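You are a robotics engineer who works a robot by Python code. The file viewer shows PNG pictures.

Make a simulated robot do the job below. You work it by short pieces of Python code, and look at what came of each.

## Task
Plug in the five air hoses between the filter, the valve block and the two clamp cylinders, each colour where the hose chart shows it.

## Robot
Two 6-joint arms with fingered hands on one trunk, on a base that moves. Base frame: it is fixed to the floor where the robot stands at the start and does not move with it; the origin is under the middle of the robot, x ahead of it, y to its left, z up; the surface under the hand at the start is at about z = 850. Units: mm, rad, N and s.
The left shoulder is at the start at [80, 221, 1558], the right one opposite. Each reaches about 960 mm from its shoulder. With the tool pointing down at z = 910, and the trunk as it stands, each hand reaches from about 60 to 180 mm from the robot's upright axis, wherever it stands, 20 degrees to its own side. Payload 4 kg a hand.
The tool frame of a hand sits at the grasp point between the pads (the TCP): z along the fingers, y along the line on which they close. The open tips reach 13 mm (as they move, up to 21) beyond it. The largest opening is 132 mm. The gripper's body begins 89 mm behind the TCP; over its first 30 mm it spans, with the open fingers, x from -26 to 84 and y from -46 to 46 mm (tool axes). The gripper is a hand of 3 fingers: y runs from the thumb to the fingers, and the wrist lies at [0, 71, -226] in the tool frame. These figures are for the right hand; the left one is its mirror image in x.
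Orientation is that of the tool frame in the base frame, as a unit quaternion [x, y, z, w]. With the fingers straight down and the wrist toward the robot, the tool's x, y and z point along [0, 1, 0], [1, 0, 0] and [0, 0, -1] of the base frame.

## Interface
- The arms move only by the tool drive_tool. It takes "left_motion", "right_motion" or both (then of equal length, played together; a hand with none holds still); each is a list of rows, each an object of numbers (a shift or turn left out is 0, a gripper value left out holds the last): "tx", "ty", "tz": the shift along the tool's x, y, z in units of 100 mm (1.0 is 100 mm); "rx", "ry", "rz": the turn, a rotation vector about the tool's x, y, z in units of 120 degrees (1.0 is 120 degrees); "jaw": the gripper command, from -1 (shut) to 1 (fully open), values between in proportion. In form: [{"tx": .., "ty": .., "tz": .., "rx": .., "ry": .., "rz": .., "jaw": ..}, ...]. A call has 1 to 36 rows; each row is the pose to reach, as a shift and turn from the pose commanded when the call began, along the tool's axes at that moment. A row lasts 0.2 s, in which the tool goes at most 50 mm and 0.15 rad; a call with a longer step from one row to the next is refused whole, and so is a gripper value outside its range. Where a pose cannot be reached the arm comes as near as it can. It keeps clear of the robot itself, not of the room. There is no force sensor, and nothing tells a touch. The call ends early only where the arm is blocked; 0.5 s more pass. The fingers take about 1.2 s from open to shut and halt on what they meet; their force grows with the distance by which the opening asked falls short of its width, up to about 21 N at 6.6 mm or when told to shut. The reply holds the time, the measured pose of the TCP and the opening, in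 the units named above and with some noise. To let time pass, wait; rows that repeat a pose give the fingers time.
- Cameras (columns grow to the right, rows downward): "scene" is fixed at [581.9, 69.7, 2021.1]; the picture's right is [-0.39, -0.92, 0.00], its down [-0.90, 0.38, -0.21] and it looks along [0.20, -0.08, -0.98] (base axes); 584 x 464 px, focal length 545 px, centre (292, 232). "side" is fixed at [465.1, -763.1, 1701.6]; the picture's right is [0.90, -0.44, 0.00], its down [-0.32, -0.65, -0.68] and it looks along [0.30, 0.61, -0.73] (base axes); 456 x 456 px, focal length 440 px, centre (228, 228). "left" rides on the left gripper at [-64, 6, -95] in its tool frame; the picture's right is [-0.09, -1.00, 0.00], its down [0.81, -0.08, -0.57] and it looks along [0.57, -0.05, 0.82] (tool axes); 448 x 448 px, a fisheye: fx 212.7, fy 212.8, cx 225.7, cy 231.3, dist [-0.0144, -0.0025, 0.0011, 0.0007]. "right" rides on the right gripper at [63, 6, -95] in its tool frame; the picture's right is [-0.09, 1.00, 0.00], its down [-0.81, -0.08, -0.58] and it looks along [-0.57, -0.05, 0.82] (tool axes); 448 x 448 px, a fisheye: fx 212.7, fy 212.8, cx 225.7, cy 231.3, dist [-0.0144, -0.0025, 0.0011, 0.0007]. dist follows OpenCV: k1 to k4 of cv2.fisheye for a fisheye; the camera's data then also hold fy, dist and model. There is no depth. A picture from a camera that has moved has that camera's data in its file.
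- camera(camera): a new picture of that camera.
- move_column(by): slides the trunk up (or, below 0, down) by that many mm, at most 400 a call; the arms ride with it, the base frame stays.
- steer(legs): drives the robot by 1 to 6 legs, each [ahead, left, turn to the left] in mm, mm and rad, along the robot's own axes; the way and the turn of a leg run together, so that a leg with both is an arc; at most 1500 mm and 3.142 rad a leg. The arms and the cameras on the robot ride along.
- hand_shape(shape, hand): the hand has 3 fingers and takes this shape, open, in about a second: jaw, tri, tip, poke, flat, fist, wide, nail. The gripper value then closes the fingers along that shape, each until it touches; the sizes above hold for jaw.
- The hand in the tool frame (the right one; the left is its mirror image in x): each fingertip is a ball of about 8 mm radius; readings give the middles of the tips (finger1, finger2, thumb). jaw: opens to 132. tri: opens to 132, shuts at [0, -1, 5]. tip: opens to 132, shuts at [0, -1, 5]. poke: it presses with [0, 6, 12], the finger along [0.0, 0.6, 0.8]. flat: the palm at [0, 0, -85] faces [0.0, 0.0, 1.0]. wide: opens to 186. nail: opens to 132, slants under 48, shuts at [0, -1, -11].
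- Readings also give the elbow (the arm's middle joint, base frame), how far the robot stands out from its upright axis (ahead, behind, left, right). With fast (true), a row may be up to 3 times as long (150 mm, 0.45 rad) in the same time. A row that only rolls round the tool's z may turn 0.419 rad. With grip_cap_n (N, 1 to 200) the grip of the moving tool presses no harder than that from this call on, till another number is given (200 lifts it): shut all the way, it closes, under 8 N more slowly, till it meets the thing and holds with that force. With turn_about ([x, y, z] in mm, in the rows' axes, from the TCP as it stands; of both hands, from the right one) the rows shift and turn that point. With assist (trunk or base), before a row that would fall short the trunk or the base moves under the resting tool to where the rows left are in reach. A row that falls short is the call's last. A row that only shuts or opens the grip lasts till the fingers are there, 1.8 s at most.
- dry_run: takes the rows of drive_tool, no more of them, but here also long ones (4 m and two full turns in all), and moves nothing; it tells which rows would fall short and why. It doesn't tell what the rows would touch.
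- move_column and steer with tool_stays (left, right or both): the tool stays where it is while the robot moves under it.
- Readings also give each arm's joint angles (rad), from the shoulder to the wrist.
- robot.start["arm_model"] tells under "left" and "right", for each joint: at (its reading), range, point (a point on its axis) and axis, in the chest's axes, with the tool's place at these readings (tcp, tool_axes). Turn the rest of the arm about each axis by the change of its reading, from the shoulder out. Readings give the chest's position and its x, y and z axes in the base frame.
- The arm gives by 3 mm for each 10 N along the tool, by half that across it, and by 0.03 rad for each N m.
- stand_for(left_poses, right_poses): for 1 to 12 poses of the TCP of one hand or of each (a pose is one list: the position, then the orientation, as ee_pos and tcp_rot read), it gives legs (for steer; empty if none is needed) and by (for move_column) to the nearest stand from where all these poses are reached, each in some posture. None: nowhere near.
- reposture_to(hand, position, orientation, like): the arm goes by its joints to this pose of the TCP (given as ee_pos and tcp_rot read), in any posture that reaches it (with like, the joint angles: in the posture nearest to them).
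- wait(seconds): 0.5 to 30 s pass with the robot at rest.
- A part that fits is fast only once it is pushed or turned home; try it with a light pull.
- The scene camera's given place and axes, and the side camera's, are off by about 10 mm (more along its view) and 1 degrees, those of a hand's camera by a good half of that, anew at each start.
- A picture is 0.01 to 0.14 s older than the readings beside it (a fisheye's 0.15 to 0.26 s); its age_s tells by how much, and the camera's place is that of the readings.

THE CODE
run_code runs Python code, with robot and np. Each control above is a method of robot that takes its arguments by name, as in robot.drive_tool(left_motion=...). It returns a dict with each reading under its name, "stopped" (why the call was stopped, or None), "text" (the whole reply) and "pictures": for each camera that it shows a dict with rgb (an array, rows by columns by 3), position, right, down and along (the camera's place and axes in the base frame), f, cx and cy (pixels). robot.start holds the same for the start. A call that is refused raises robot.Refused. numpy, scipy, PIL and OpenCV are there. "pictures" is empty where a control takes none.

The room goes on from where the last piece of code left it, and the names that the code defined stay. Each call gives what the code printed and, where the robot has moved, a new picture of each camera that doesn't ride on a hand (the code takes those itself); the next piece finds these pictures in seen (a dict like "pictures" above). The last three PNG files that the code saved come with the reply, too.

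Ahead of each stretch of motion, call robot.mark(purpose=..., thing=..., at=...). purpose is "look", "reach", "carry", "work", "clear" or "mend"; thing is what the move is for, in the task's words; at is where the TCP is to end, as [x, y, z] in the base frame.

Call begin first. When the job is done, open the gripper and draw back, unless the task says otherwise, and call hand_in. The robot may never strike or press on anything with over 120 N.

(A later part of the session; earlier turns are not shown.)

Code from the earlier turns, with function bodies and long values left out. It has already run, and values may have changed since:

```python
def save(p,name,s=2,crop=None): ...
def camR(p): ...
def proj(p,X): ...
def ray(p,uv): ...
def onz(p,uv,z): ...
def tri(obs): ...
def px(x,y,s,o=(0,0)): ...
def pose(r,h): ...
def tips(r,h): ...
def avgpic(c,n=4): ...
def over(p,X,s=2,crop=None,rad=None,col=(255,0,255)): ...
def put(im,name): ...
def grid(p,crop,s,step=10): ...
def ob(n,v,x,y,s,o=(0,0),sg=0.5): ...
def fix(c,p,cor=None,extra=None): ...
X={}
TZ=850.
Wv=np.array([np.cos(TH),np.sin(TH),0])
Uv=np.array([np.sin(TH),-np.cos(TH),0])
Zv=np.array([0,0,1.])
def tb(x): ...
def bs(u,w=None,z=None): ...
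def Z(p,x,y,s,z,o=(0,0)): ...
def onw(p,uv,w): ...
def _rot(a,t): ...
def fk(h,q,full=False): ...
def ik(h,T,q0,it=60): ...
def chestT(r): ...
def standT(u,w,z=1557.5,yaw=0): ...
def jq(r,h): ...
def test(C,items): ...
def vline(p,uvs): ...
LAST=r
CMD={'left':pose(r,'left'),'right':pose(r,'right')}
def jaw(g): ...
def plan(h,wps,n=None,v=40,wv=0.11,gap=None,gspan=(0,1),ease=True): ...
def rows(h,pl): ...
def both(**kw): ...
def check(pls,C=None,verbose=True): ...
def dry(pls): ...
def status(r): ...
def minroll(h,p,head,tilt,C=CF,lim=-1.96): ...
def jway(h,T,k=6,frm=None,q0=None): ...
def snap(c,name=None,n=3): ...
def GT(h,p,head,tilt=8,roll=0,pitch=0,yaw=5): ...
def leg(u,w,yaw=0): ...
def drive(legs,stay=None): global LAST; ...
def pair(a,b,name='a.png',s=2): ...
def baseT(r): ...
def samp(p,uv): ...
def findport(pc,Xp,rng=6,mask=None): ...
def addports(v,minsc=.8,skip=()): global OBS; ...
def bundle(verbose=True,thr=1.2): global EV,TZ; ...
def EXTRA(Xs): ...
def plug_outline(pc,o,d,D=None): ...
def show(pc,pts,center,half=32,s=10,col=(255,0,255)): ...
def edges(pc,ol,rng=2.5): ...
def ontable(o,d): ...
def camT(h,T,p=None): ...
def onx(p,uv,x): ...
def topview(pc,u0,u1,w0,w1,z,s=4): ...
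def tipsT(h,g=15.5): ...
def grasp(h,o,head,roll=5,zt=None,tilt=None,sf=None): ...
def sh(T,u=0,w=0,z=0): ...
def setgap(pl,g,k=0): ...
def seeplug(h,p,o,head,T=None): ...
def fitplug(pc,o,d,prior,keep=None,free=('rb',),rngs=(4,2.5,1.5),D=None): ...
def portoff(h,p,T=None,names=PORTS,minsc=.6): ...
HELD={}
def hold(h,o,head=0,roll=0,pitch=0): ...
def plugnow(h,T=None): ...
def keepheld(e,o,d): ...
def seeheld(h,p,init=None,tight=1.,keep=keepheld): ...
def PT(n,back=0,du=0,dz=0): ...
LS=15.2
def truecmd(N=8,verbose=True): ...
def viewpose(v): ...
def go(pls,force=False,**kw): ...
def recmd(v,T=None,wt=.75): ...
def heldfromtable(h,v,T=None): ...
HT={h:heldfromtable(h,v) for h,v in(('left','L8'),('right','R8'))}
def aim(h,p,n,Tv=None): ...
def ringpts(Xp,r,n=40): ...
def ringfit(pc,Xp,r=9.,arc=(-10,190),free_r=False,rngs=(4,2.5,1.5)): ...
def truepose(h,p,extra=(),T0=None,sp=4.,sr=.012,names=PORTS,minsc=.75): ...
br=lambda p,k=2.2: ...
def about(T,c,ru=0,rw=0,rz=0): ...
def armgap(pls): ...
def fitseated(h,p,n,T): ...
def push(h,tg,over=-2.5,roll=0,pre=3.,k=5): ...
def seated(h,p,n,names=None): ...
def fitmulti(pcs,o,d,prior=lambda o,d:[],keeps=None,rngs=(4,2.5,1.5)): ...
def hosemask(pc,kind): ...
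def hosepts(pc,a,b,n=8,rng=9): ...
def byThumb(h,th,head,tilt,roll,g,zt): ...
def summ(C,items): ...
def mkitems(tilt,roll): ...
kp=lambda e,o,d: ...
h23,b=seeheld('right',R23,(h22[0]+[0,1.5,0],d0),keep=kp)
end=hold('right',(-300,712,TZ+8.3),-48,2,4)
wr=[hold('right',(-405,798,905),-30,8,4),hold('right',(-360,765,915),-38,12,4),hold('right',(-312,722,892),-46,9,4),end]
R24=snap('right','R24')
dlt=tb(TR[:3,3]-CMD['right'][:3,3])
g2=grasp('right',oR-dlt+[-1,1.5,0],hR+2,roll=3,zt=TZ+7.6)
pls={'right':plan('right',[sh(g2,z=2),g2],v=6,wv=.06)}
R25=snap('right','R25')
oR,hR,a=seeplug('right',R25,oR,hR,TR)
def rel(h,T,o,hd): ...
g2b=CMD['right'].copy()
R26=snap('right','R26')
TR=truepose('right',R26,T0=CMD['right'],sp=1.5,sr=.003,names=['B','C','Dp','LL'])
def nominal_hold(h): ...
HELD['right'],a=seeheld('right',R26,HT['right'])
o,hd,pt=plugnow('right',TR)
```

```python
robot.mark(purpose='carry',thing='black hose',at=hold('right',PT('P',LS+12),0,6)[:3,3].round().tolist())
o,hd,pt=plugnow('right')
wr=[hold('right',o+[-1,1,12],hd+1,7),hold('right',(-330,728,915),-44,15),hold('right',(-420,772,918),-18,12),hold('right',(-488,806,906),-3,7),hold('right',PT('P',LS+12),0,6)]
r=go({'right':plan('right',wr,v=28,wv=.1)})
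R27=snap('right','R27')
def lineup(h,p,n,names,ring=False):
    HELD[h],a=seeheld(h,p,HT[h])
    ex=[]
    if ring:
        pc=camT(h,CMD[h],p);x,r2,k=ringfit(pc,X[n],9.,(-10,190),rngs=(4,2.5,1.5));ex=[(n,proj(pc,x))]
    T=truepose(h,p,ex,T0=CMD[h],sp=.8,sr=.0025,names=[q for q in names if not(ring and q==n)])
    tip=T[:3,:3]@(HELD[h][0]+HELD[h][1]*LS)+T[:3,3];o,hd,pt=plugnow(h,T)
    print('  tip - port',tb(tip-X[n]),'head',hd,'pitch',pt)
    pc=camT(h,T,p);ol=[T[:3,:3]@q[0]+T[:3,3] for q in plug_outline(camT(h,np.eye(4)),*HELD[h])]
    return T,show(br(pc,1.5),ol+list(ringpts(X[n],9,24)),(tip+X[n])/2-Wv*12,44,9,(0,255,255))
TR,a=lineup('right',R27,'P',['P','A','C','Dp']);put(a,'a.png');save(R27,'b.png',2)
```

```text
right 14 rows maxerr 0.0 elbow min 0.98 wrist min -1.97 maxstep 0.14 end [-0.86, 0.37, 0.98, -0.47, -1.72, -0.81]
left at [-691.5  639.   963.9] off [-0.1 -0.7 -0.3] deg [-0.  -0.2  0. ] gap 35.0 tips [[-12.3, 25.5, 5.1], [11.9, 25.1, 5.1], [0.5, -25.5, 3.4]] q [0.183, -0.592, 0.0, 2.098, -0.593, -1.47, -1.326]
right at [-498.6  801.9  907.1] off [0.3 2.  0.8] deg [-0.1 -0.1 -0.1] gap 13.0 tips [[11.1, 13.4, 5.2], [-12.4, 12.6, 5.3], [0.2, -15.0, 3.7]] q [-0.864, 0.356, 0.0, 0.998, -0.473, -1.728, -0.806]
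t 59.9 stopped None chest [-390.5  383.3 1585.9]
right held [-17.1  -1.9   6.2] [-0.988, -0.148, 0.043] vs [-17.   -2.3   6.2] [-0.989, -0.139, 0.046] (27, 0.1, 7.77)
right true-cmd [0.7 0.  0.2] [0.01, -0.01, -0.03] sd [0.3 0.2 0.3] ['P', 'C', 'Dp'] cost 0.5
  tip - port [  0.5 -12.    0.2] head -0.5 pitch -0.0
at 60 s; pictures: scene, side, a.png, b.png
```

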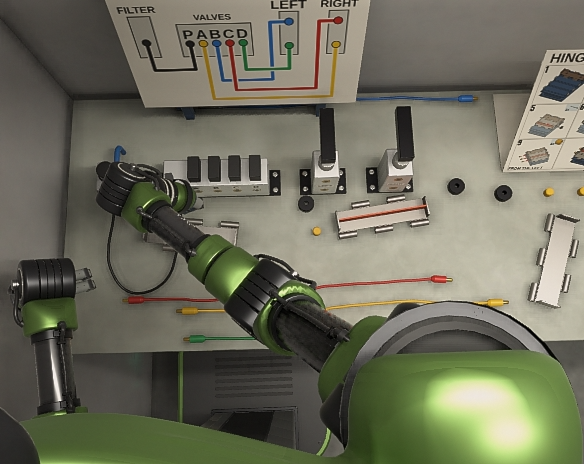

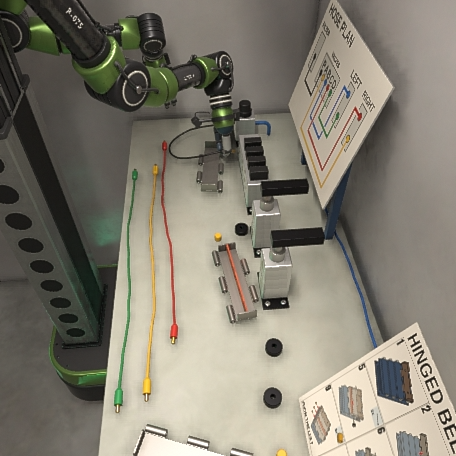

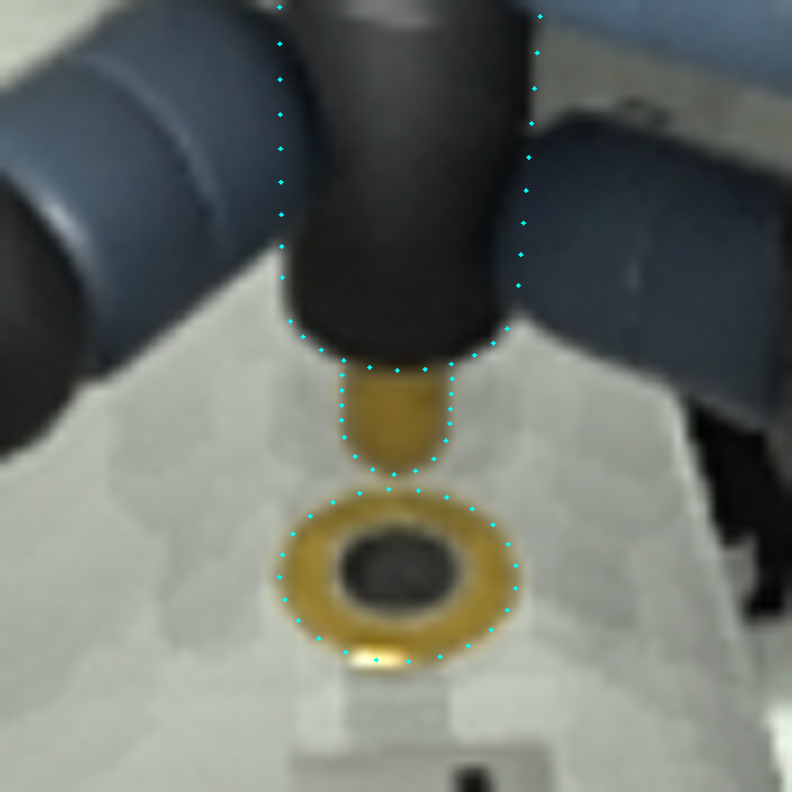

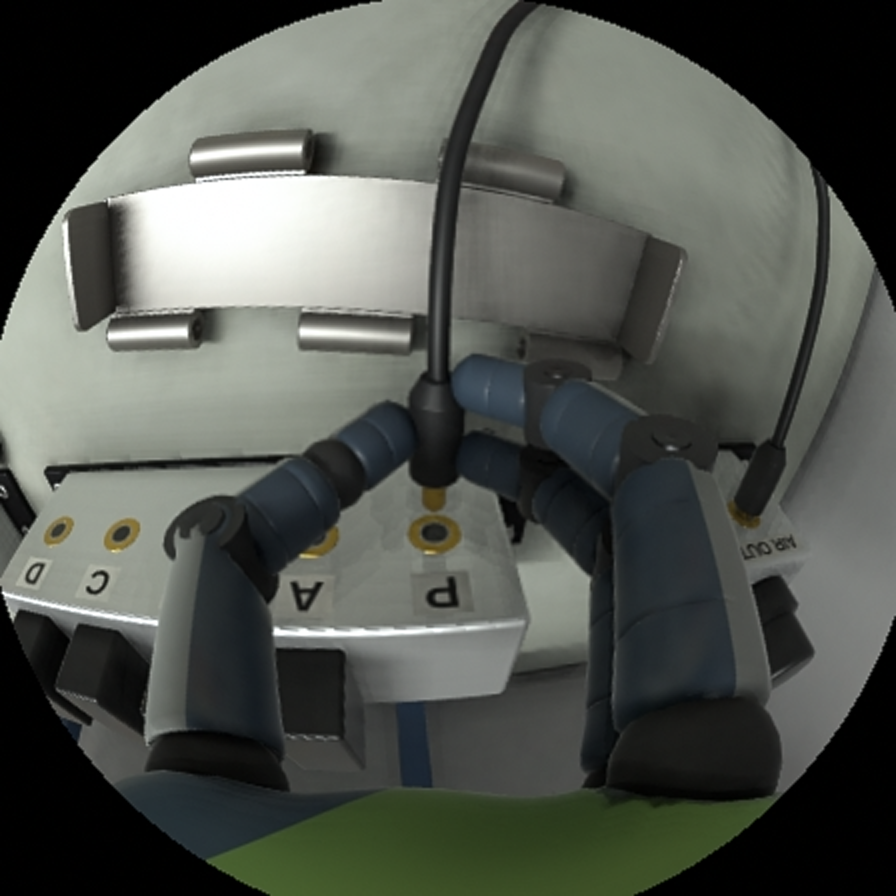

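```python
def tipto(h,T,n,depth,du=0,dz=0):
    """command that brings the tip to this depth on the port axis, given the true pose T"""
    tip=T[:3,:3]@(HELD[h][0]+HELD[h][1]*LS)+T[:3,3];C=CMD[h].copy();C[:3,3]+=X[n]+bs(du,depth,dz)-tip;return C
robot.mark(purpose='work',thing='black hose',at=tipto('right',TR,'P',9)[:3,3].round().tolist())
Te=tipto('right',TR,'P',3.5)
r=go({'right':[(sh(Te,w=-w),0) for w in(10,5,2,0)]})
R28=snap('right','R28')
def entered(h,p,n,names):
    pc=camT(h,CMD[h],p);x,r2,k=ringfit(pc,X[n],9.,(0,180),rngs=(5,2.5,1.5))
    T=truepose(h,p,[(n,proj(pc,x))],T0=CMD[h],sp=1.5,sr=.003,names=[q for q in names if q!=n])
    hh,_=seeheld(h,p,keep=lambda e,o,d:(e[2]=='front' and abs(np.cross(e[0]-o,d)@np.array([0,0,1.]))>3.5) or e[2]=='cone' or(e[2]=='body' and (e[0]-o)@d>-3))
    tip=T[:3,:3]@(HELD[h][0]+HELD[h][1]*LS)+T[:3,3];print('  tip - port (as held before)',tb(tip-X[n]))
    pc=camT(h,T,p);ol=[T[:3,:3]@q[0]+T[:3,3] for q in plug_outline(camT(h,np.eye(4)),*HELD[h])]
    return T,show(br(pc,1.5),ol+list(ringpts(X[n],9,24)),tip-Wv*20,40,10,(0,255,255))
TR,a=entered('right',R28,'P',['C','Dp'])
put(np.hstack([a,grid(br(R28,1.5),(185,220,235,270),16)]),'a.png')
```

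```text
right 4 rows maxerr 0.0 elbow min 0.93 wrist min -1.71 maxstep 0.02 end [-0.84, 0.4, 0.93, -0.48, -1.69, -0.82]
left at [-691.6  638.9  964. ] off [-0.1 -0.8 -0.2] deg [-0.  -0.2  0. ] gap 35.0 tips [[-12.3, 25.5, 5.1], [11.9, 25.1, 5.1], [0.5, -25.5, 3.4]] q [0.183, -0.592, 0.0, 2.098, -0.593, -1.47, -1.326]
right at [-499.   813.8  906.7] off [ 0.3 -1.5  0.6] deg [-0.1 -0.1 -0.2] gap 13.2 tips [[11.1, 13.4, 5.2], [-12.4, 12.6, 5.3], [0.2, -15.0, 3.7]] q [-0.843, 0.389, 0.0, 0.948, -0.478, -1.702, -0.815]
t 61.1 stopped None chest [-390.6  383.1 1585.9]
right true-cmd [ 0.9 -1.7 -0.1] [-0.0, 0.02, -0.08] sd [0.3 0.2 0.4] ['P', 'C', 'Dp'] cost 1.0
right held [-17.1  -1.9   6.6] [-0.985, -0.155, 0.073] vs [-17.1  -1.9   6.2] [-0.988, -0.148, 0.043] (7, 0.17, 7.8)
  tip - port (as held before) [ 0.2  1.8 -0.3]
at 61 s; pictures: scene, side, a.png
```

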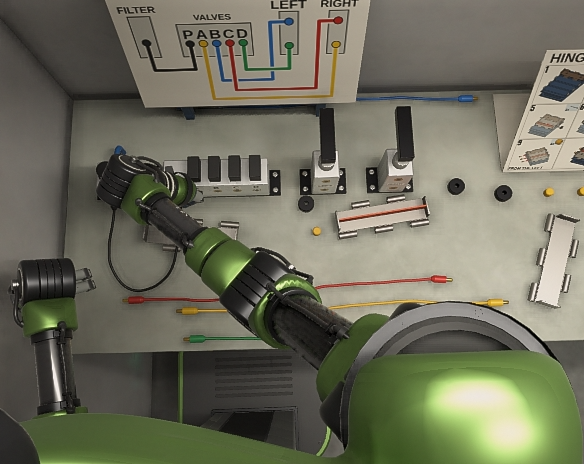

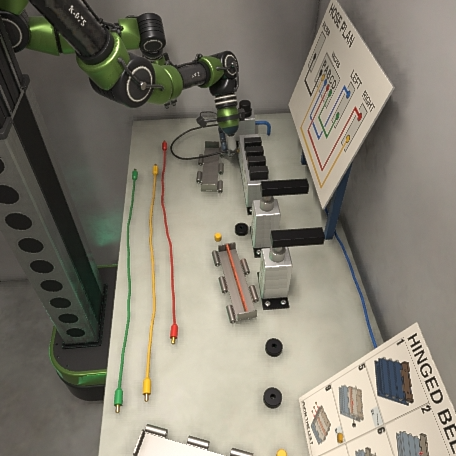

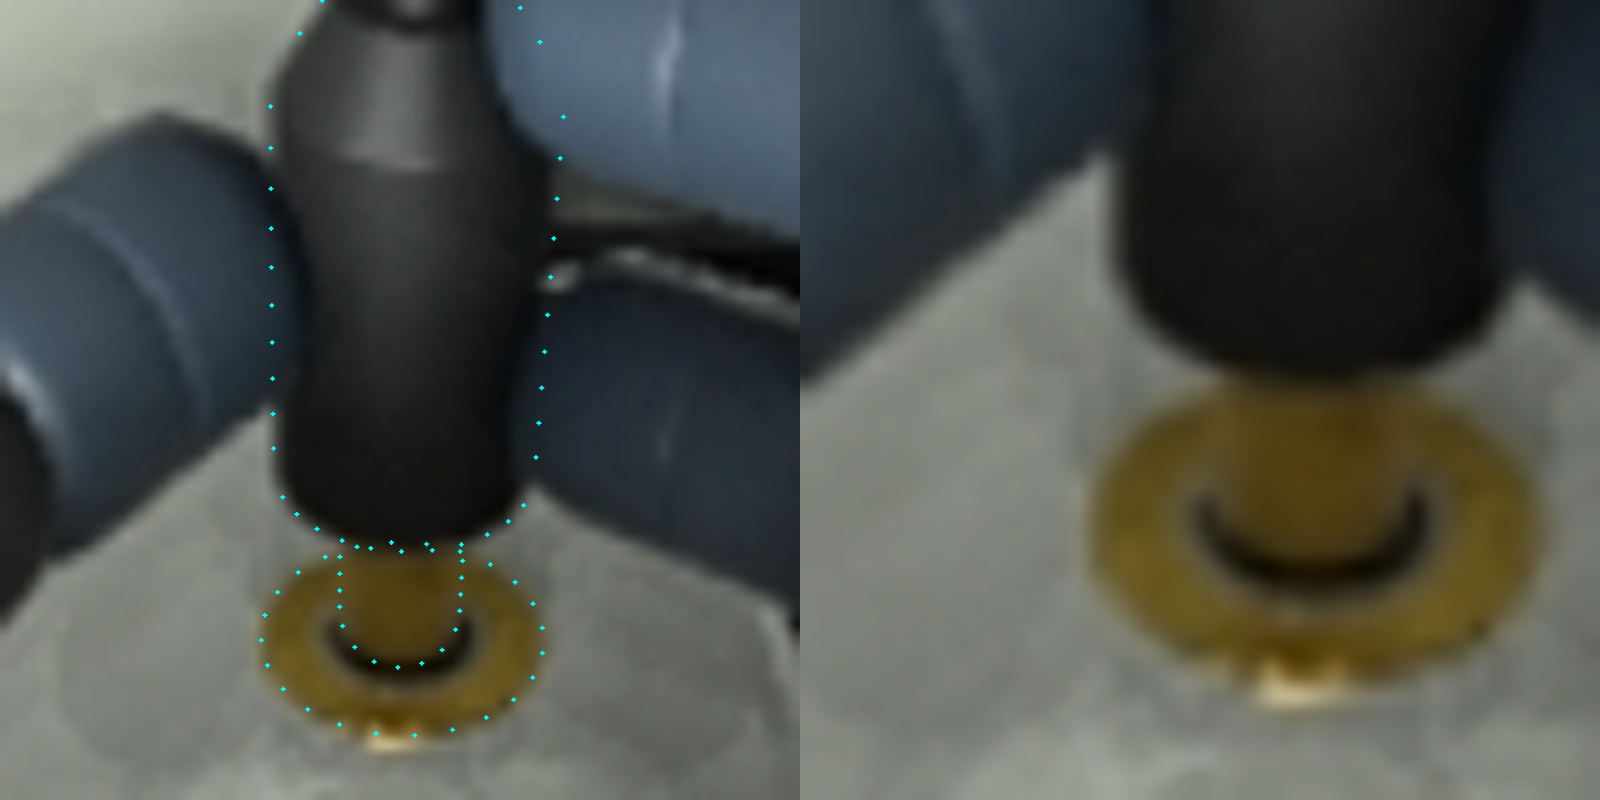

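```python
r=go({'right':[(sh(Te,w=w),0) for w in(2,4)]})
R29=snap('right','R29')
TR,a=entered('right',R29,'P',['C','Dp'])
put(np.hstack([a,grid(br(R29,1.5),(185,220,235,270),16)]),'a.png')
```

```text
right 2 rows maxerr 0.0 elbow min 0.91 wrist min -1.69 maxstep 0.01 end [-0.83, 0.41, 0.91, -0.48, -1.68, -0.82]
left at [-693.2  638.6  963.5] off [-1.7 -1.1 -0.7] deg [ 0.1 -0.1  0. ] gap 35.0 tips [[-12.3, 25.5, 5.1], [11.9, 25.1, 5.1], [0.5, -25.5, 3.4]] q [0.183, -0.592, 0.0, 2.098, -0.593, -1.47, -1.326]
right at [-498.2  819.2  906.7] off [ 1.2 -0.1  0.6] deg [-0.2 -0.1 -0.2] gap 12.9 tips [[11.1, 13.4, 5.2], [-12.4, 11.8, 4.9], [-0.2, -13.0, 2.9]] q [-0.838, 0.4, 0.0, 0.93, -0.48, -1.695, -0.817]
t 62.1 stopped None chest [-389.9  380.9 1586.4]
right true-cmd [ 0.5 -2.2 -0.1] [-0.0, -0.05, -0.01] sd [0.3 0.2 0.4] ['P', 'C', 'Dp'] cost 1.2
right held [-16.9  -1.9   6.2] [-0.99, -0.135, 0.036] vs [-17.1  -1.9   6.2] [-0.988, -0.148, 0.043] (7, 0.08, 7.79)
  tip - port (as held before) [-0.2  5.3 -0.3]
at 62 s; pictures: scene, side, a.png
```

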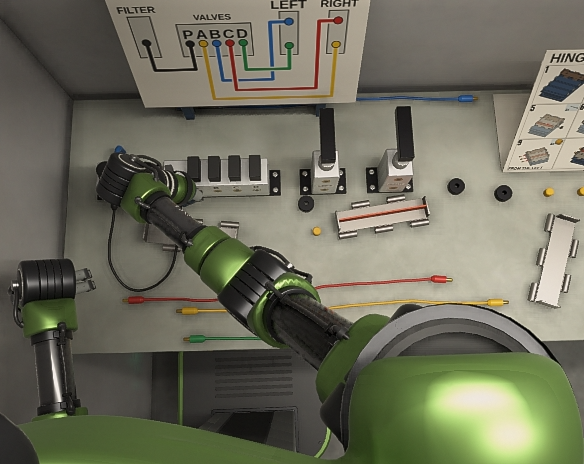

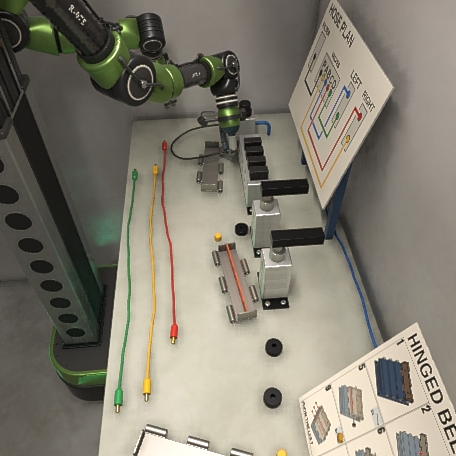

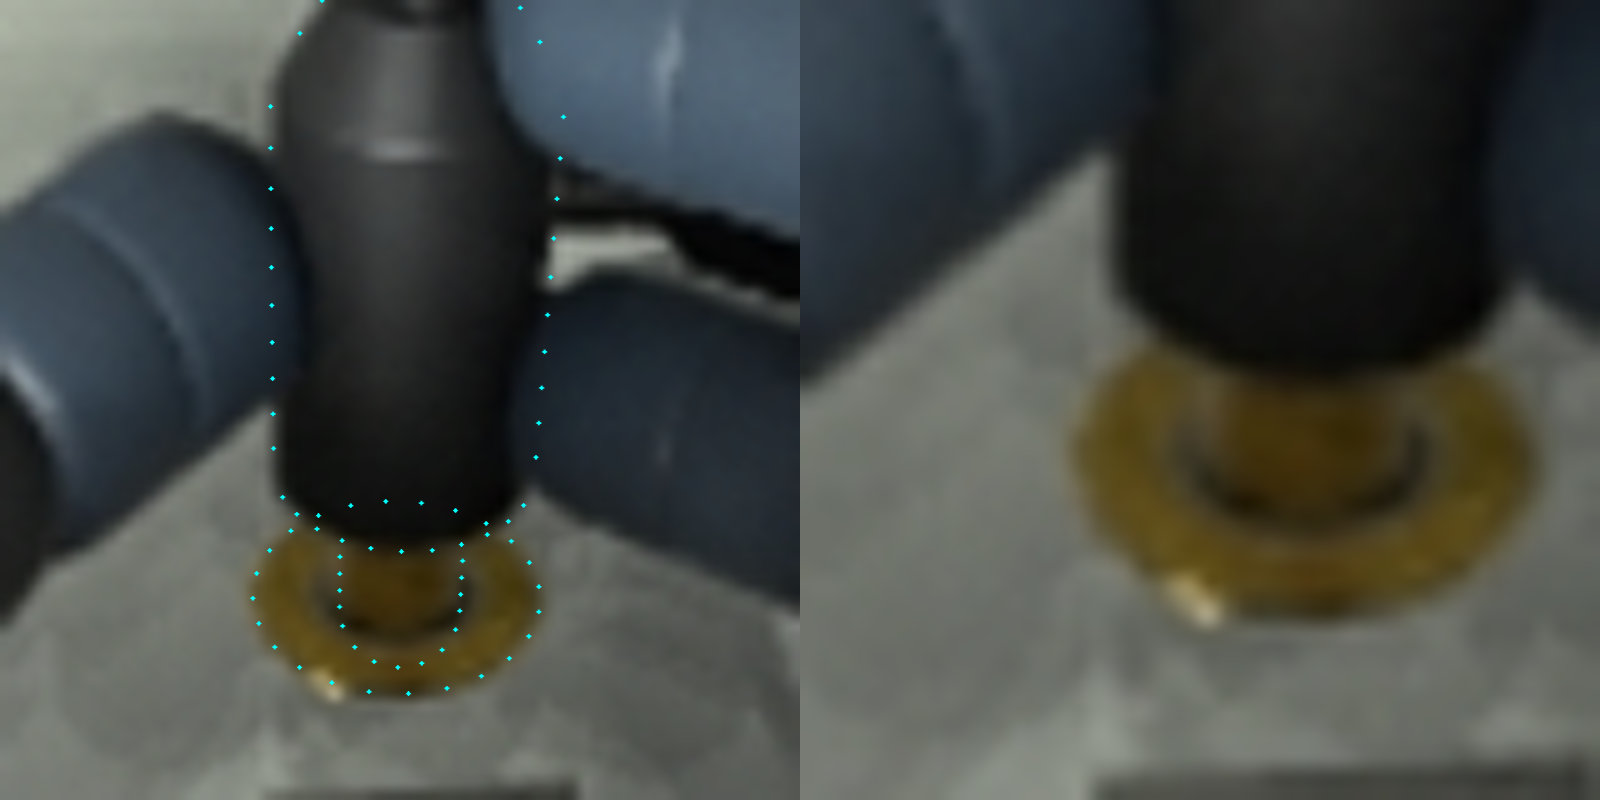

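```python
r=go({'right':[(sh(Te,w=w),0) for w in(6.5,9,11)]})
R30=snap('right','R30')
TR,a=entered('right',R30,'P',['C','Dp'])
put(np.hstack([a,grid(br(R30,1.5),(185,220,235,270),16)]),'a.png')
```

```text
right 3 rows maxerr 0.0 elbow min 0.87 wrist min -1.67 maxstep 0.01 end [-0.82, 0.44, 0.87, -0.48, -1.66, -0.82]
left at [-692.4  637.4  963.6] off [-0.9 -2.3 -0.6] deg [ 0.1 -0.1  0. ] gap 35.0 tips [[-12.3, 25.5, 5.1], [11.9, 25.1, 5.1], [0.5, -25.5, 3.4]] q [0.183, -0.592, 0.0, 2.098, -0.593, -1.47, -1.326]
right at [-498.7  822.2  906.9] off [ 0.7 -4.2  0.8] deg [-0.3 -0.2  0.1] gap 12.7 tips [[11.1, 13.4, 5.2], [-11.5, 12.1, 4.6], [-0.2, -13.0, 2.9]] q [-0.829, 0.414, 0.0, 0.908, -0.482, -1.684, -0.826]
t 63.0 stopped None chest [-389.4  380.1 1586. ]
right true-cmd [ 2.7 -0.9 -0.1] [-0.0, 0.76, -0.97] sd [0.3 0.2 0.4] ['P', 'C'] cost 36.9
right held [-16.9  -1.8   6.6] [-0.984, -0.164, 0.066] vs [-17.1  -1.9   6.2] [-0.988, -0.148, 0.043] (7, 0.11, 7.81)
  tip - port (as held before) [ 2.5 13.6 -0.3]
at 63 s; pictures: scene, side, a.png
```

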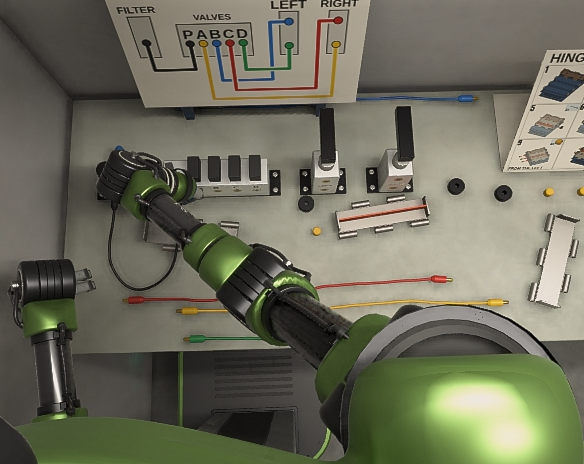

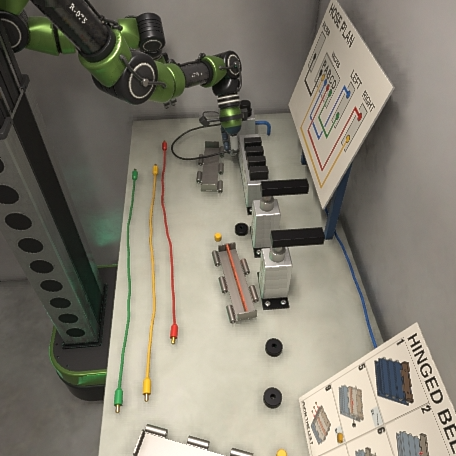

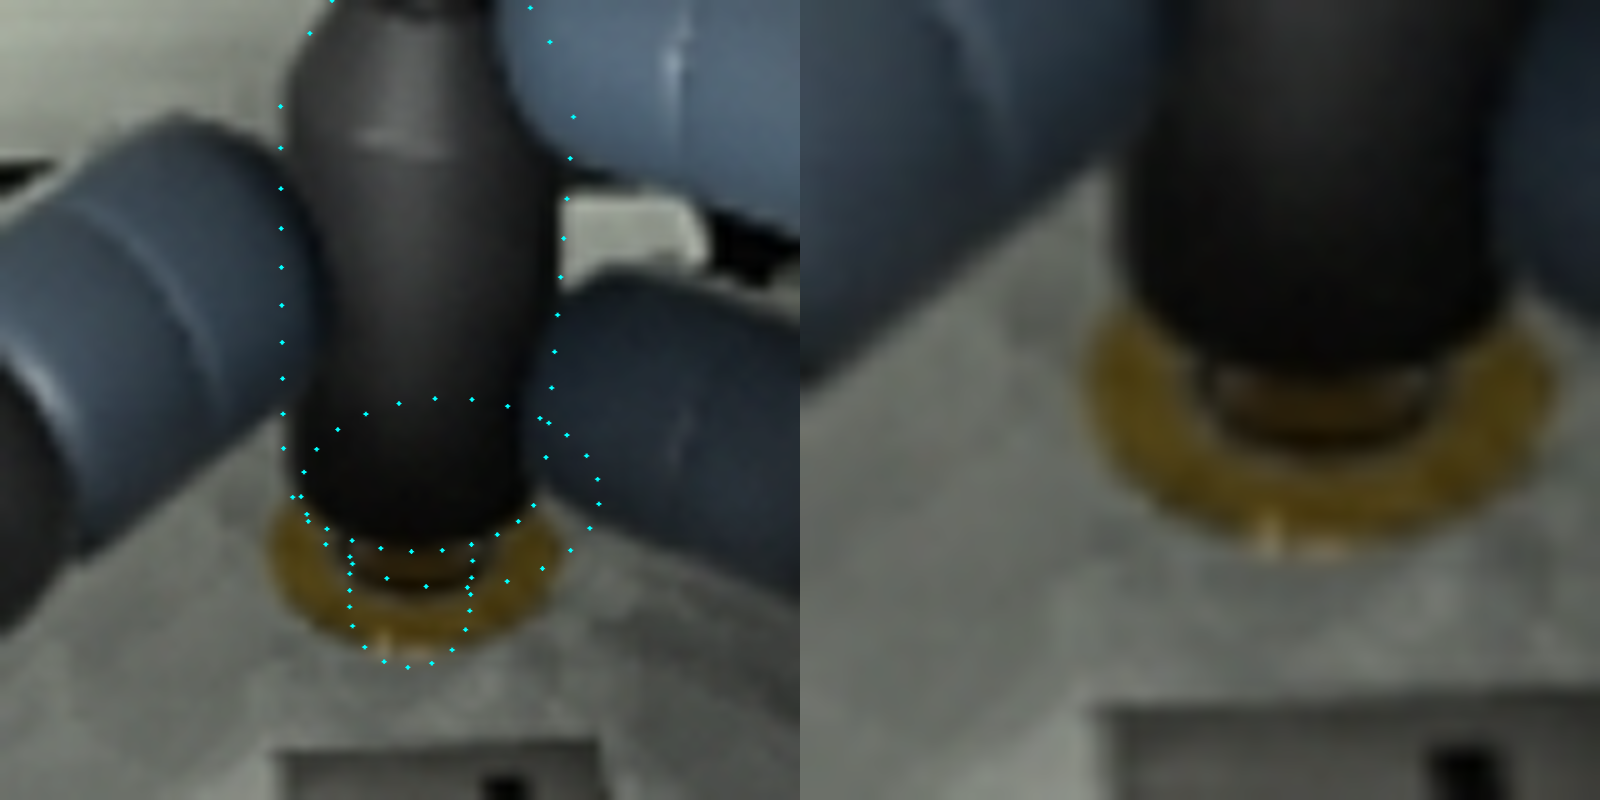

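```python
def entered(h,p,n,names,depth=9.):
    T0=CMD[h].copy();tip=T0[:3,:3]@(HELD[h][0]+HELD[h][1]*LS)+T0[:3,3];best=None
    ex=(tip-X[n])@Wv-depth
    T0[:3,3]-=Wv*max(ex,0)
    pc=camT(h,T0,p);x,r2,k=ringfit(pc,X[n],9.,(10,170),rngs=(4,2.5,1.5))
    T=truepose(h,p,[(n,proj(pc,x))],T0=T0,sp=1.5,sr=.003,names=[q for q in names if q!=n])
    tip=T[:3,:3]@(HELD[h][0]+HELD[h][1]*LS)+T[:3,3];print('  tip - port (as held before)',tb(tip-X[n]))
    pc=camT(h,T,p);ol=[T[:3,:3]@q[0]+T[:3,3] for q in plug_outline(camT(h,np.eye(4)),*HELD[h]) if q[2] in('body','front','cone')]
    return T,show(br(pc,1.5),ol+list(ringpts(X[n],9,24)),tip-Wv*24,40,10,(0,255,255))
TR,a=entered('right',R30,'P',['C','Dp'])
r=go({'right':[(sh(Te,w=w),0) for w in(14,17,19.5)]})
R31=snap('right','R31')
TR,b=entered('right',R31,'P',['C','Dp'])
put(np.hstack([a,b]),'a.png');put(np.hstack([grid(br(q,1.5),(185,220,235,270),16) for q in(R30,R31)]),'b.png')
```

```text
right true-cmd [ 0.9 -5.4 -0.5] [-0.0, -0.08, 0.11] sd [0.3 0.2 0.4] ['P', 'C', 'Dp'] cost 0.7
  tip - port (as held before) [ 0.2  9.1 -0.7]
right 3 rows maxerr 0.0 elbow min 0.82 wrist min -1.65 maxstep 0.01 end [-0.81, 0.46, 0.82, -0.49, -1.64, -0.83]
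left at [-692.5  636.9  963.7] off [-1.1 -2.8 -0.5] deg [ 0.1 -0.1 -0.1] gap 35.0 tips [[-12.3, 25.5, 5.1], [11.9, 25.1, 5.1], [0.5, -25.5, 3.4]] q [0.183, -0.592, 0.0, 2.098, -0.593, -1.47, -1.326]
right at [-499.   828.5  905.5] off [ 0.3 -6.4 -0.6] deg [-0.5 -0.1  0.1] gap 12.6 tips [[11.1, 13.4, 5.2], [-11.5, 12.1, 4.6], [-0.2, -13.0, 2.9]] q [-0.817, 0.433, 0.0, 0.876, -0.482, -1.67, -0.833]
t 64.1 stopped None chest [-390.1  380.  1586.3]
right true-cmd [ -1.6 -15.1  -1.1] [-0.01, -1.32, 1.51] sd [0.3 0.2 0.4] ['P', 'C'] cost 97.3
  tip - port (as held before) [-3.   7.9 -1.3]
at 64 s; pictures: scene, side, a.png, b.png
```

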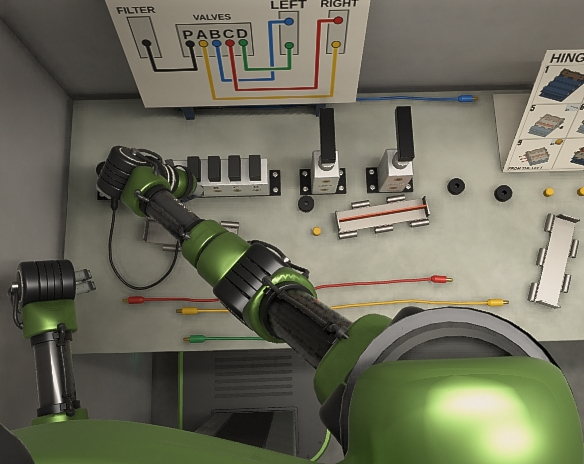

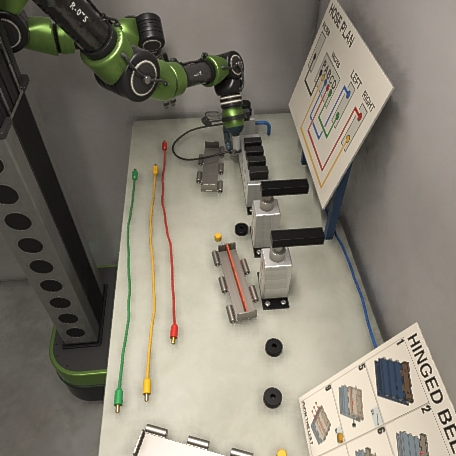

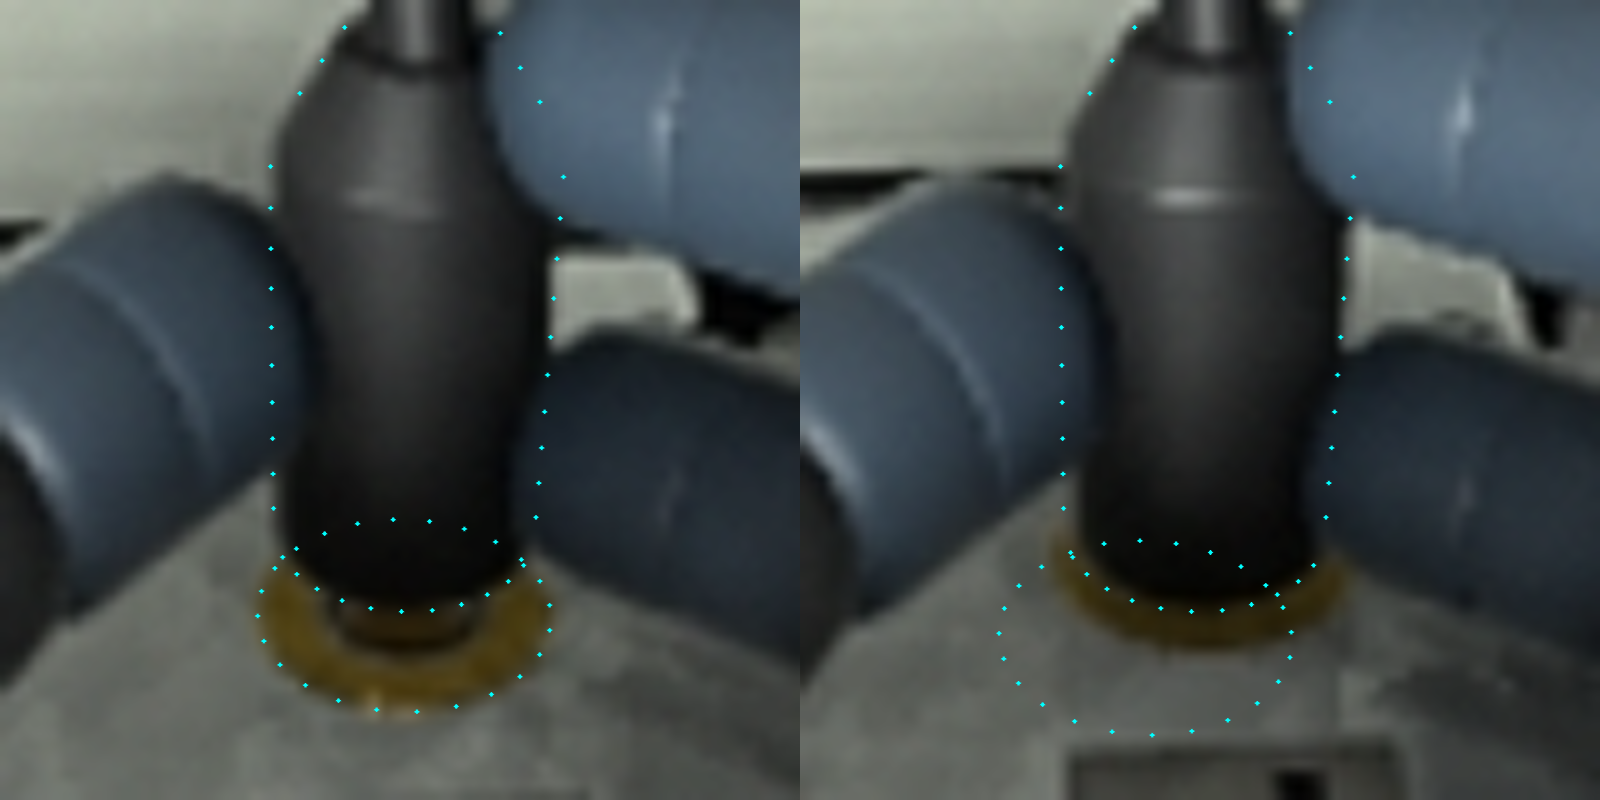

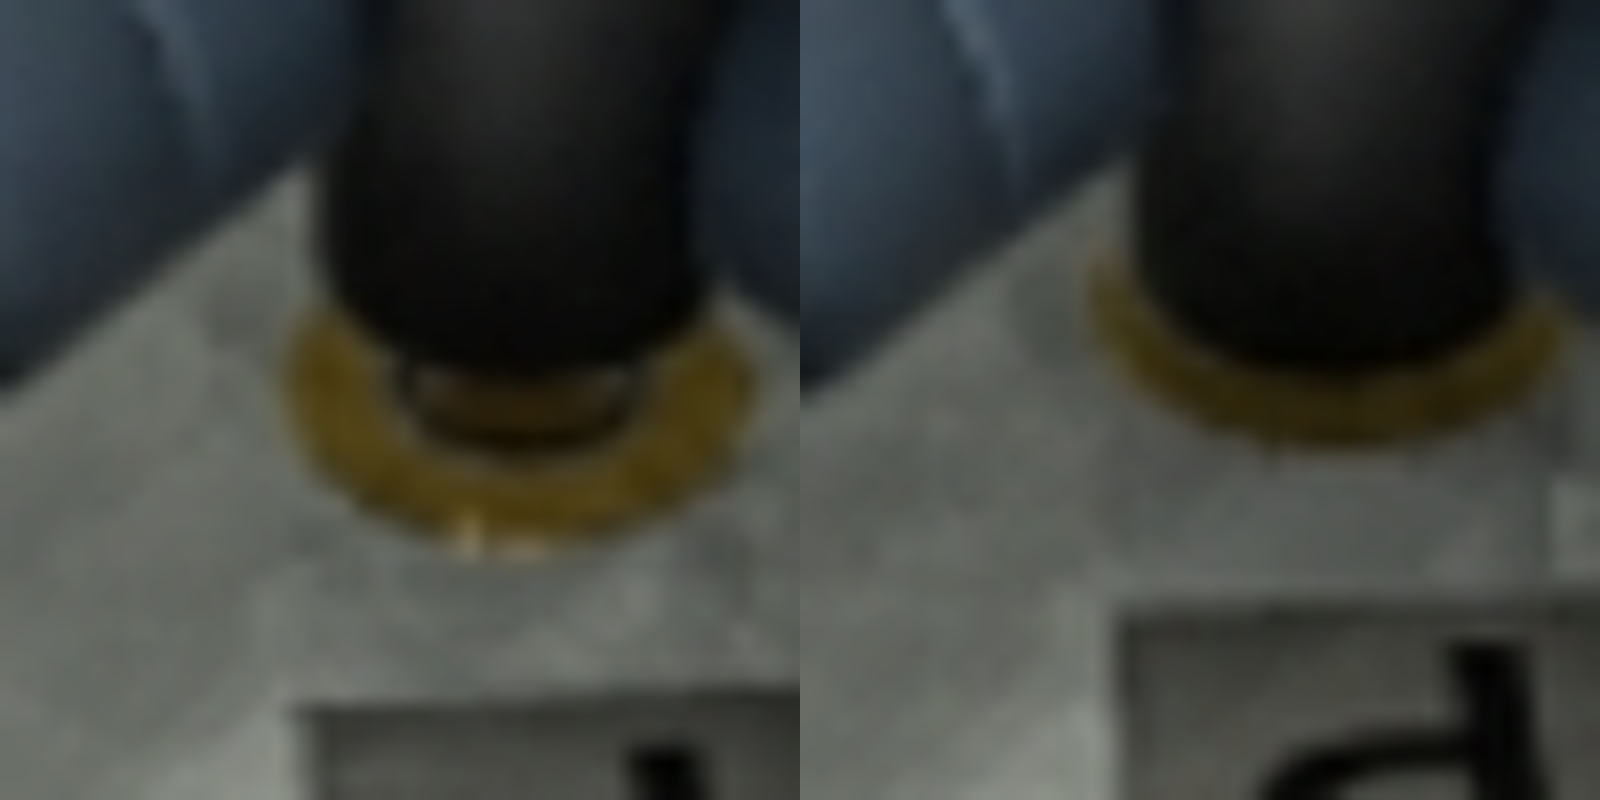

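```python
def entered(h,p,n,names):
    T0=CMD[h].copy();tip=T0[:3,:3]@(HELD[h][0]+HELD[h][1]*LS)+T0[:3,3];dc=(tip-X[n])@Wv;T0[:3,:3]=pose(LAST,h)[:3,:3];best=None
    a=np.radians(np.linspace(25,155,21));e=np.cos(a)[:,None]*Uv+np.sin(a)[:,None]*Zv
    for dep in np.arange(0,min(dc+1.6,17),.5):
        T=T0.copy();T[:3,3]+=Wv*(dep-dc);pc=camT(h,T,p)
        yl=lambda c:((c[:,0]+c[:,1])/2-c[:,2])/(c.mean(1)+15)
        sc=np.mean(yl(samp(pc,proj(pc,X[n]+e*8.2)))-yl(samp(pc,proj(pc,X[n]+e*10.2))))
        if best is None or sc>best[0]: best=(sc,T)
    T0=best[1];pc=camT(h,T0,p);x,r2,k=ringfit(pc,X[n],9.,(10,170),rngs=(2,1.5))
    T=truepose(h,p,[(n,proj(pc,x))],T0=T0,sp=1.5,sr=.003,names=[q for q in names if q!=n])
    tip=T[:3,:3]@(HELD[h][0]+HELD[h][1]*LS)+T[:3,3];print('  commanded depth %.1f; tip - port (as held before)'%dc,tb(tip-X[n]),'finger gaps',(X[n]-(np.array(LAST[h+'_fingertips'])@T[:3,:3].T+T[:3,3]))@Wv-8)
    pc=camT(h,T,p);ol=[T[:3,:3]@q[0]+T[:3,3] for q in plug_outline(camT(h,np.eye(4)),*HELD[h]) if q[2] in('body','front','cone')]
    return T,show(br(pc,1.8),ol+list(ringpts(X[n],9,24)),tip-Wv*24,40,10,(0,255,255))
TR,b=entered('right',R31,'P',['C','Dp']);put(b,'a.png');save(br(R31,1.3),'b.png',2)
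```

```text
right true-cmd [ 1.3 -9.  -0.5] [-0.48, -0.15, 0.18] sd [0.3 0.2 0.4] ['P', 'C', 'Dp'] cost 0.9
  commanded depth 23.0; tip - port (as held before) [ 0.5 13.9 -1. ] finger gaps [23.4  0.9  8.5]
at 64 s; pictures: a.png, b.png
```

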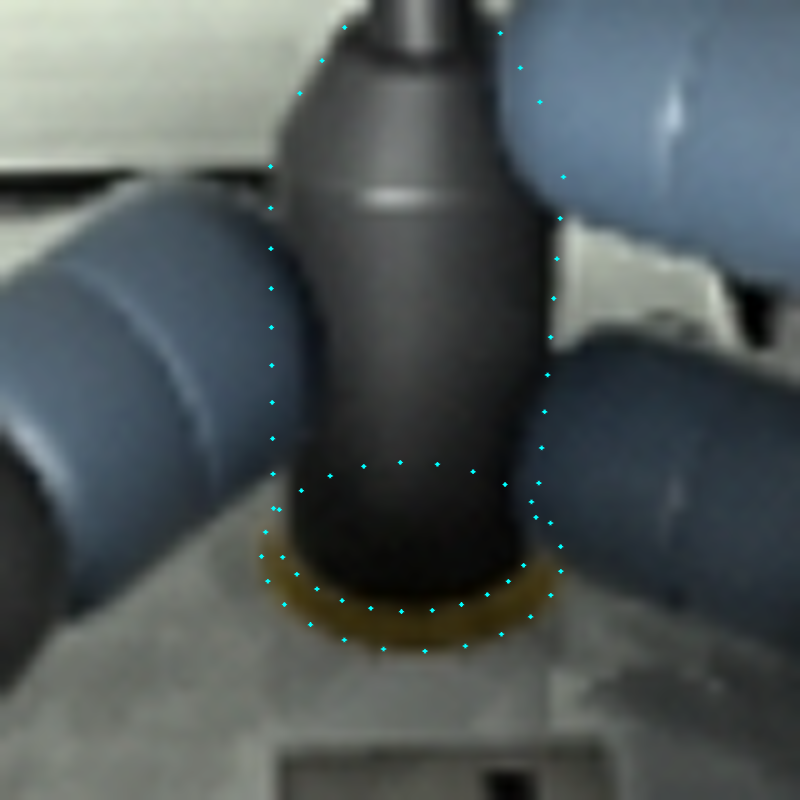

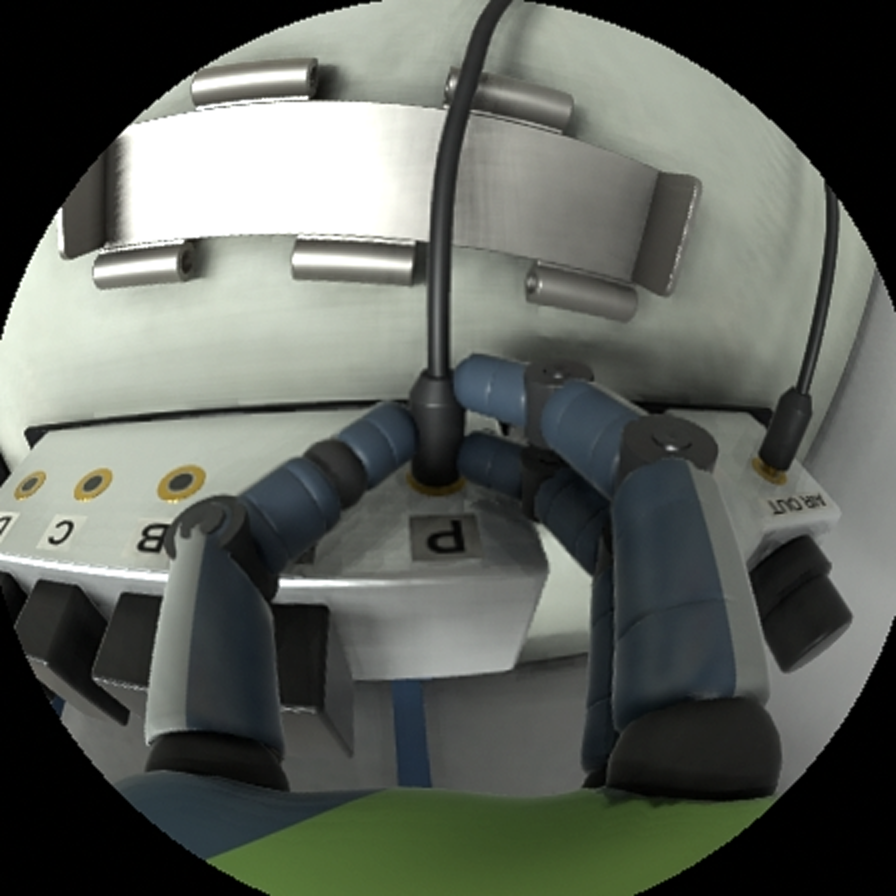

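```python
Tz=CMD['right'].copy();Tz[:3,3]=TR[:3,3]+bs(-.7,.8,.3)
r=go({'right':[(sh(Tz,w=4),0),(Tz,0),(Tz,24),(sh(Tz,w=-3),24),(sh(Tz,w=-6.5),24)]})
R32=snap('right','R32')
def seatedfree(h,p,n,names):
    pc=camT(h,CMD[h],p);x,r2,k=ringfit(pc,X[n],9.,(10,170),rngs=(3.5,2,1.5))
    T=truepose(h,p,[(n,proj(pc,x))],T0=CMD[h],sp=1.,sr=.003,names=[q for q in names if q!=n])
    pc=camT(h,T,p);best=None
    def prior(o,d):
        m=o+d*((X[n]-o)@Wv)/(d@Wv)-X[n];return np.r_[m@Uv/.4,m[2]/.15,(d-Wv)/.02]
    for g0 in(1.,4.):
        o,d,Dn,q=fitplug(pc,X[n]-Wv*g0,Wv,prior,lambda e,o,d:e[2] in('front','body'),rngs=(3,2,1.5))
        if best is None or q[1]/q[0]<best[3][1]/best[3][0]: best=(o,d,Dn,q)
    o,d,Dn,q=best;print(n,'front-port',tb(o-X[n]),'dir deg',np.degrees(tb(d))[[0,2]],q)
    return T,o,show(br(pc,1.8),[x[0] for x in plug_outline(pc,o,d,Dn) if x[2] in('front','body','cone')]+list(ringpts(X[n],9,24)),o-d*10,40,10,(0,255,255))
TR,o,a=seatedfree('right',R32,'P',['B','C','Dp']);rel('right',TR,tb(o),0);put(a,'a.png')
```

```text
right 5 rows maxerr 0.0 elbow min 0.85 wrist min -1.67 maxstep 0.02 end [-0.83, 0.42, 0.89, -0.48, -1.67, -0.82]
left at [-692.6  639.   965. ] off [-1.2 -0.7  0.8] deg [-0.  -0.2  0. ] gap 35.0 tips [[-12.3, 25.5, 5.1], [11.9, 25.1, 5.1], [0.5, -25.5, 3.4]] q [0.183, -0.592, 0.0, 2.098, -0.593, -1.47, -1.326]
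right at [-497.7  819.7  905.7] off [ 1.1 -0.4 -0.2] deg [-0.1 -0.1 -0.1] gap 23.6 tips [[12.1, 20.2, 4.5], [-11.3, 19.5, 5.5], [-0.6, -21.7, 4.0]] q [-0.834, 0.401, 0.0, 0.929, -0.482, -1.691, -0.819]
t 66.1 stopped None chest [-391.   383.3 1586.6]
right true-cmd [ 0.8  1.6 -0. ] [0.0, 0.01, 0.02] sd [0.3 0.2 0.3] ['P', 'B', 'C', 'Dp'] cost 3.2
P front-port [0.  1.5 0. ] dir deg [-0.9  0.7] (29, 0.18, 7.7)
  tips s [38.9 15.6 20.4] left [ 17.1  19.7 -22.5] up [ 1.7  2.1 -1.2]
at 66 s; pictures: scene, side, a.png
```

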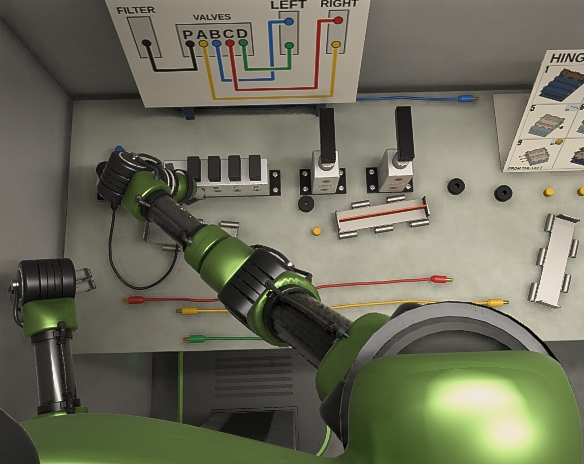

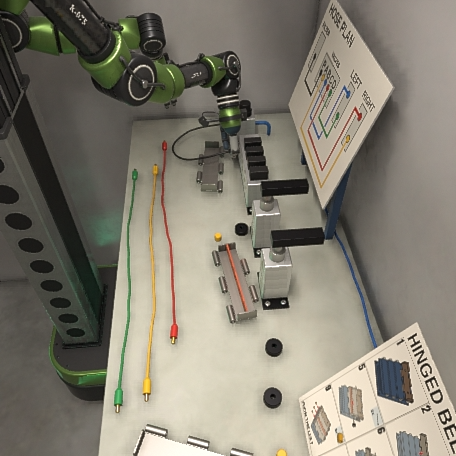

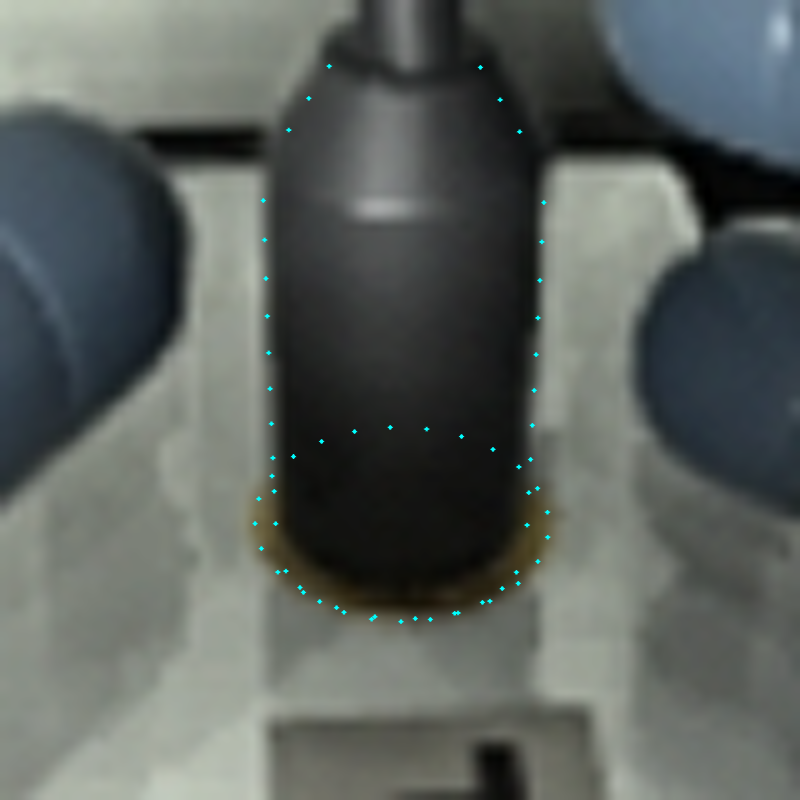

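```python
Tq=sh(CMD['right'],w=.5,u=.6,z=-.8)
r=go({'right':[(Tq,24),(Tq,0),(sh(Tq,w=3),0),(sh(Tq,w=6),0)]})
R33=snap('right','R33')
r=go({'right':[(sh(Tq,w=1),0),(sh(Tq,w=-3.5),0)]})
R34=snap('right','R34')
put(np.hstack([grid(br(q,1.8),(185,185,250,265),8) for q in(R32,R33,R34)]),'a.png')
for q in(R33,R34): truepose('right',q,T0=q['cmd'],sp=4,sr=.003,names=['B','C','Dp']);print(tb(q['cmd'][:3,3]))
```

```text
right 4 rows maxerr 0.0 elbow min 0.88 wrist min -1.68 maxstep 0.01 end [-0.82, 0.43, 0.88, -0.48, -1.66, -0.83]
left at [-691.1  637.1  965. ] off [ 0.3 -2.6  0.8] deg [ 0.1 -0.1  0. ] gap 35.0 tips [[-12.3, 25.5, 5.1], [11.9, 25.1, 5.1], [0.5, -25.5, 3.4]] q [0.183, -0.592, 0.0, 2.098, -0.593, -1.47, -1.326]
right at [-497.7  821.7  905.1] off [ 0.4 -5.  -0. ] deg [-0.5 -0.2 -0. ] gap 9.7 tips [[12.6, 11.2, 5.0], [-11.7, 13.1, 5.1], [0.5, -12.8, 2.9]] q [-0.827, 0.414, 0.0, 0.904, -0.482, -1.681, -0.824]
t 68.1 stopped None chest [-390.6  380.6 1587.3]
right 2 rows maxerr 0.0 elbow min 0.89 wrist min -1.68 maxstep 0.02 end [-0.83, 0.41, 0.9, -0.48, -1.68, -0.82]
left at [-692.6  639.7  964. ] off [-1.2 -0.  -0.2] deg [ 0. -0.  0.] gap 35.0 tips [[-12.3, 25.5, 5.1], [11.9, 25.1, 5.1], [0.5, -25.5, 3.4]] q [0.183, -0.592, 0.0, 2.098, -0.593, -1.47, -1.326]
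right at [-498.3  821.5  904.6] off [-0.1  4.3 -0.5] deg [ 0.1  0.1 -0.3] gap 9.6 tips [[12.6, 11.2, 5.0], [-11.7, 13.1, 5.1], [0.5, -12.8, 2.9]] q [-0.836, 0.396, 0.0, 0.937, -0.482, -1.693, -0.815]
t 68.9 stopped None chest [-390.3  384.7 1586.6]
right true-cmd [0.6 4.1 0.1] [-0.0, 0.02, -0.05] sd [0.5 0.9 0.9] ['B', 'C'] cost 1.1
[-498.2  826.6  905.1]
right true-cmd [0.3 2.9 0.3] [0.0, 0.02, -0.0] sd [0.6 1.6 1.2] ['C', 'Dp'] cost 0.4
[-498.2  817.1  905.1]
at 69 s; pictures: scene, side, a.png
```

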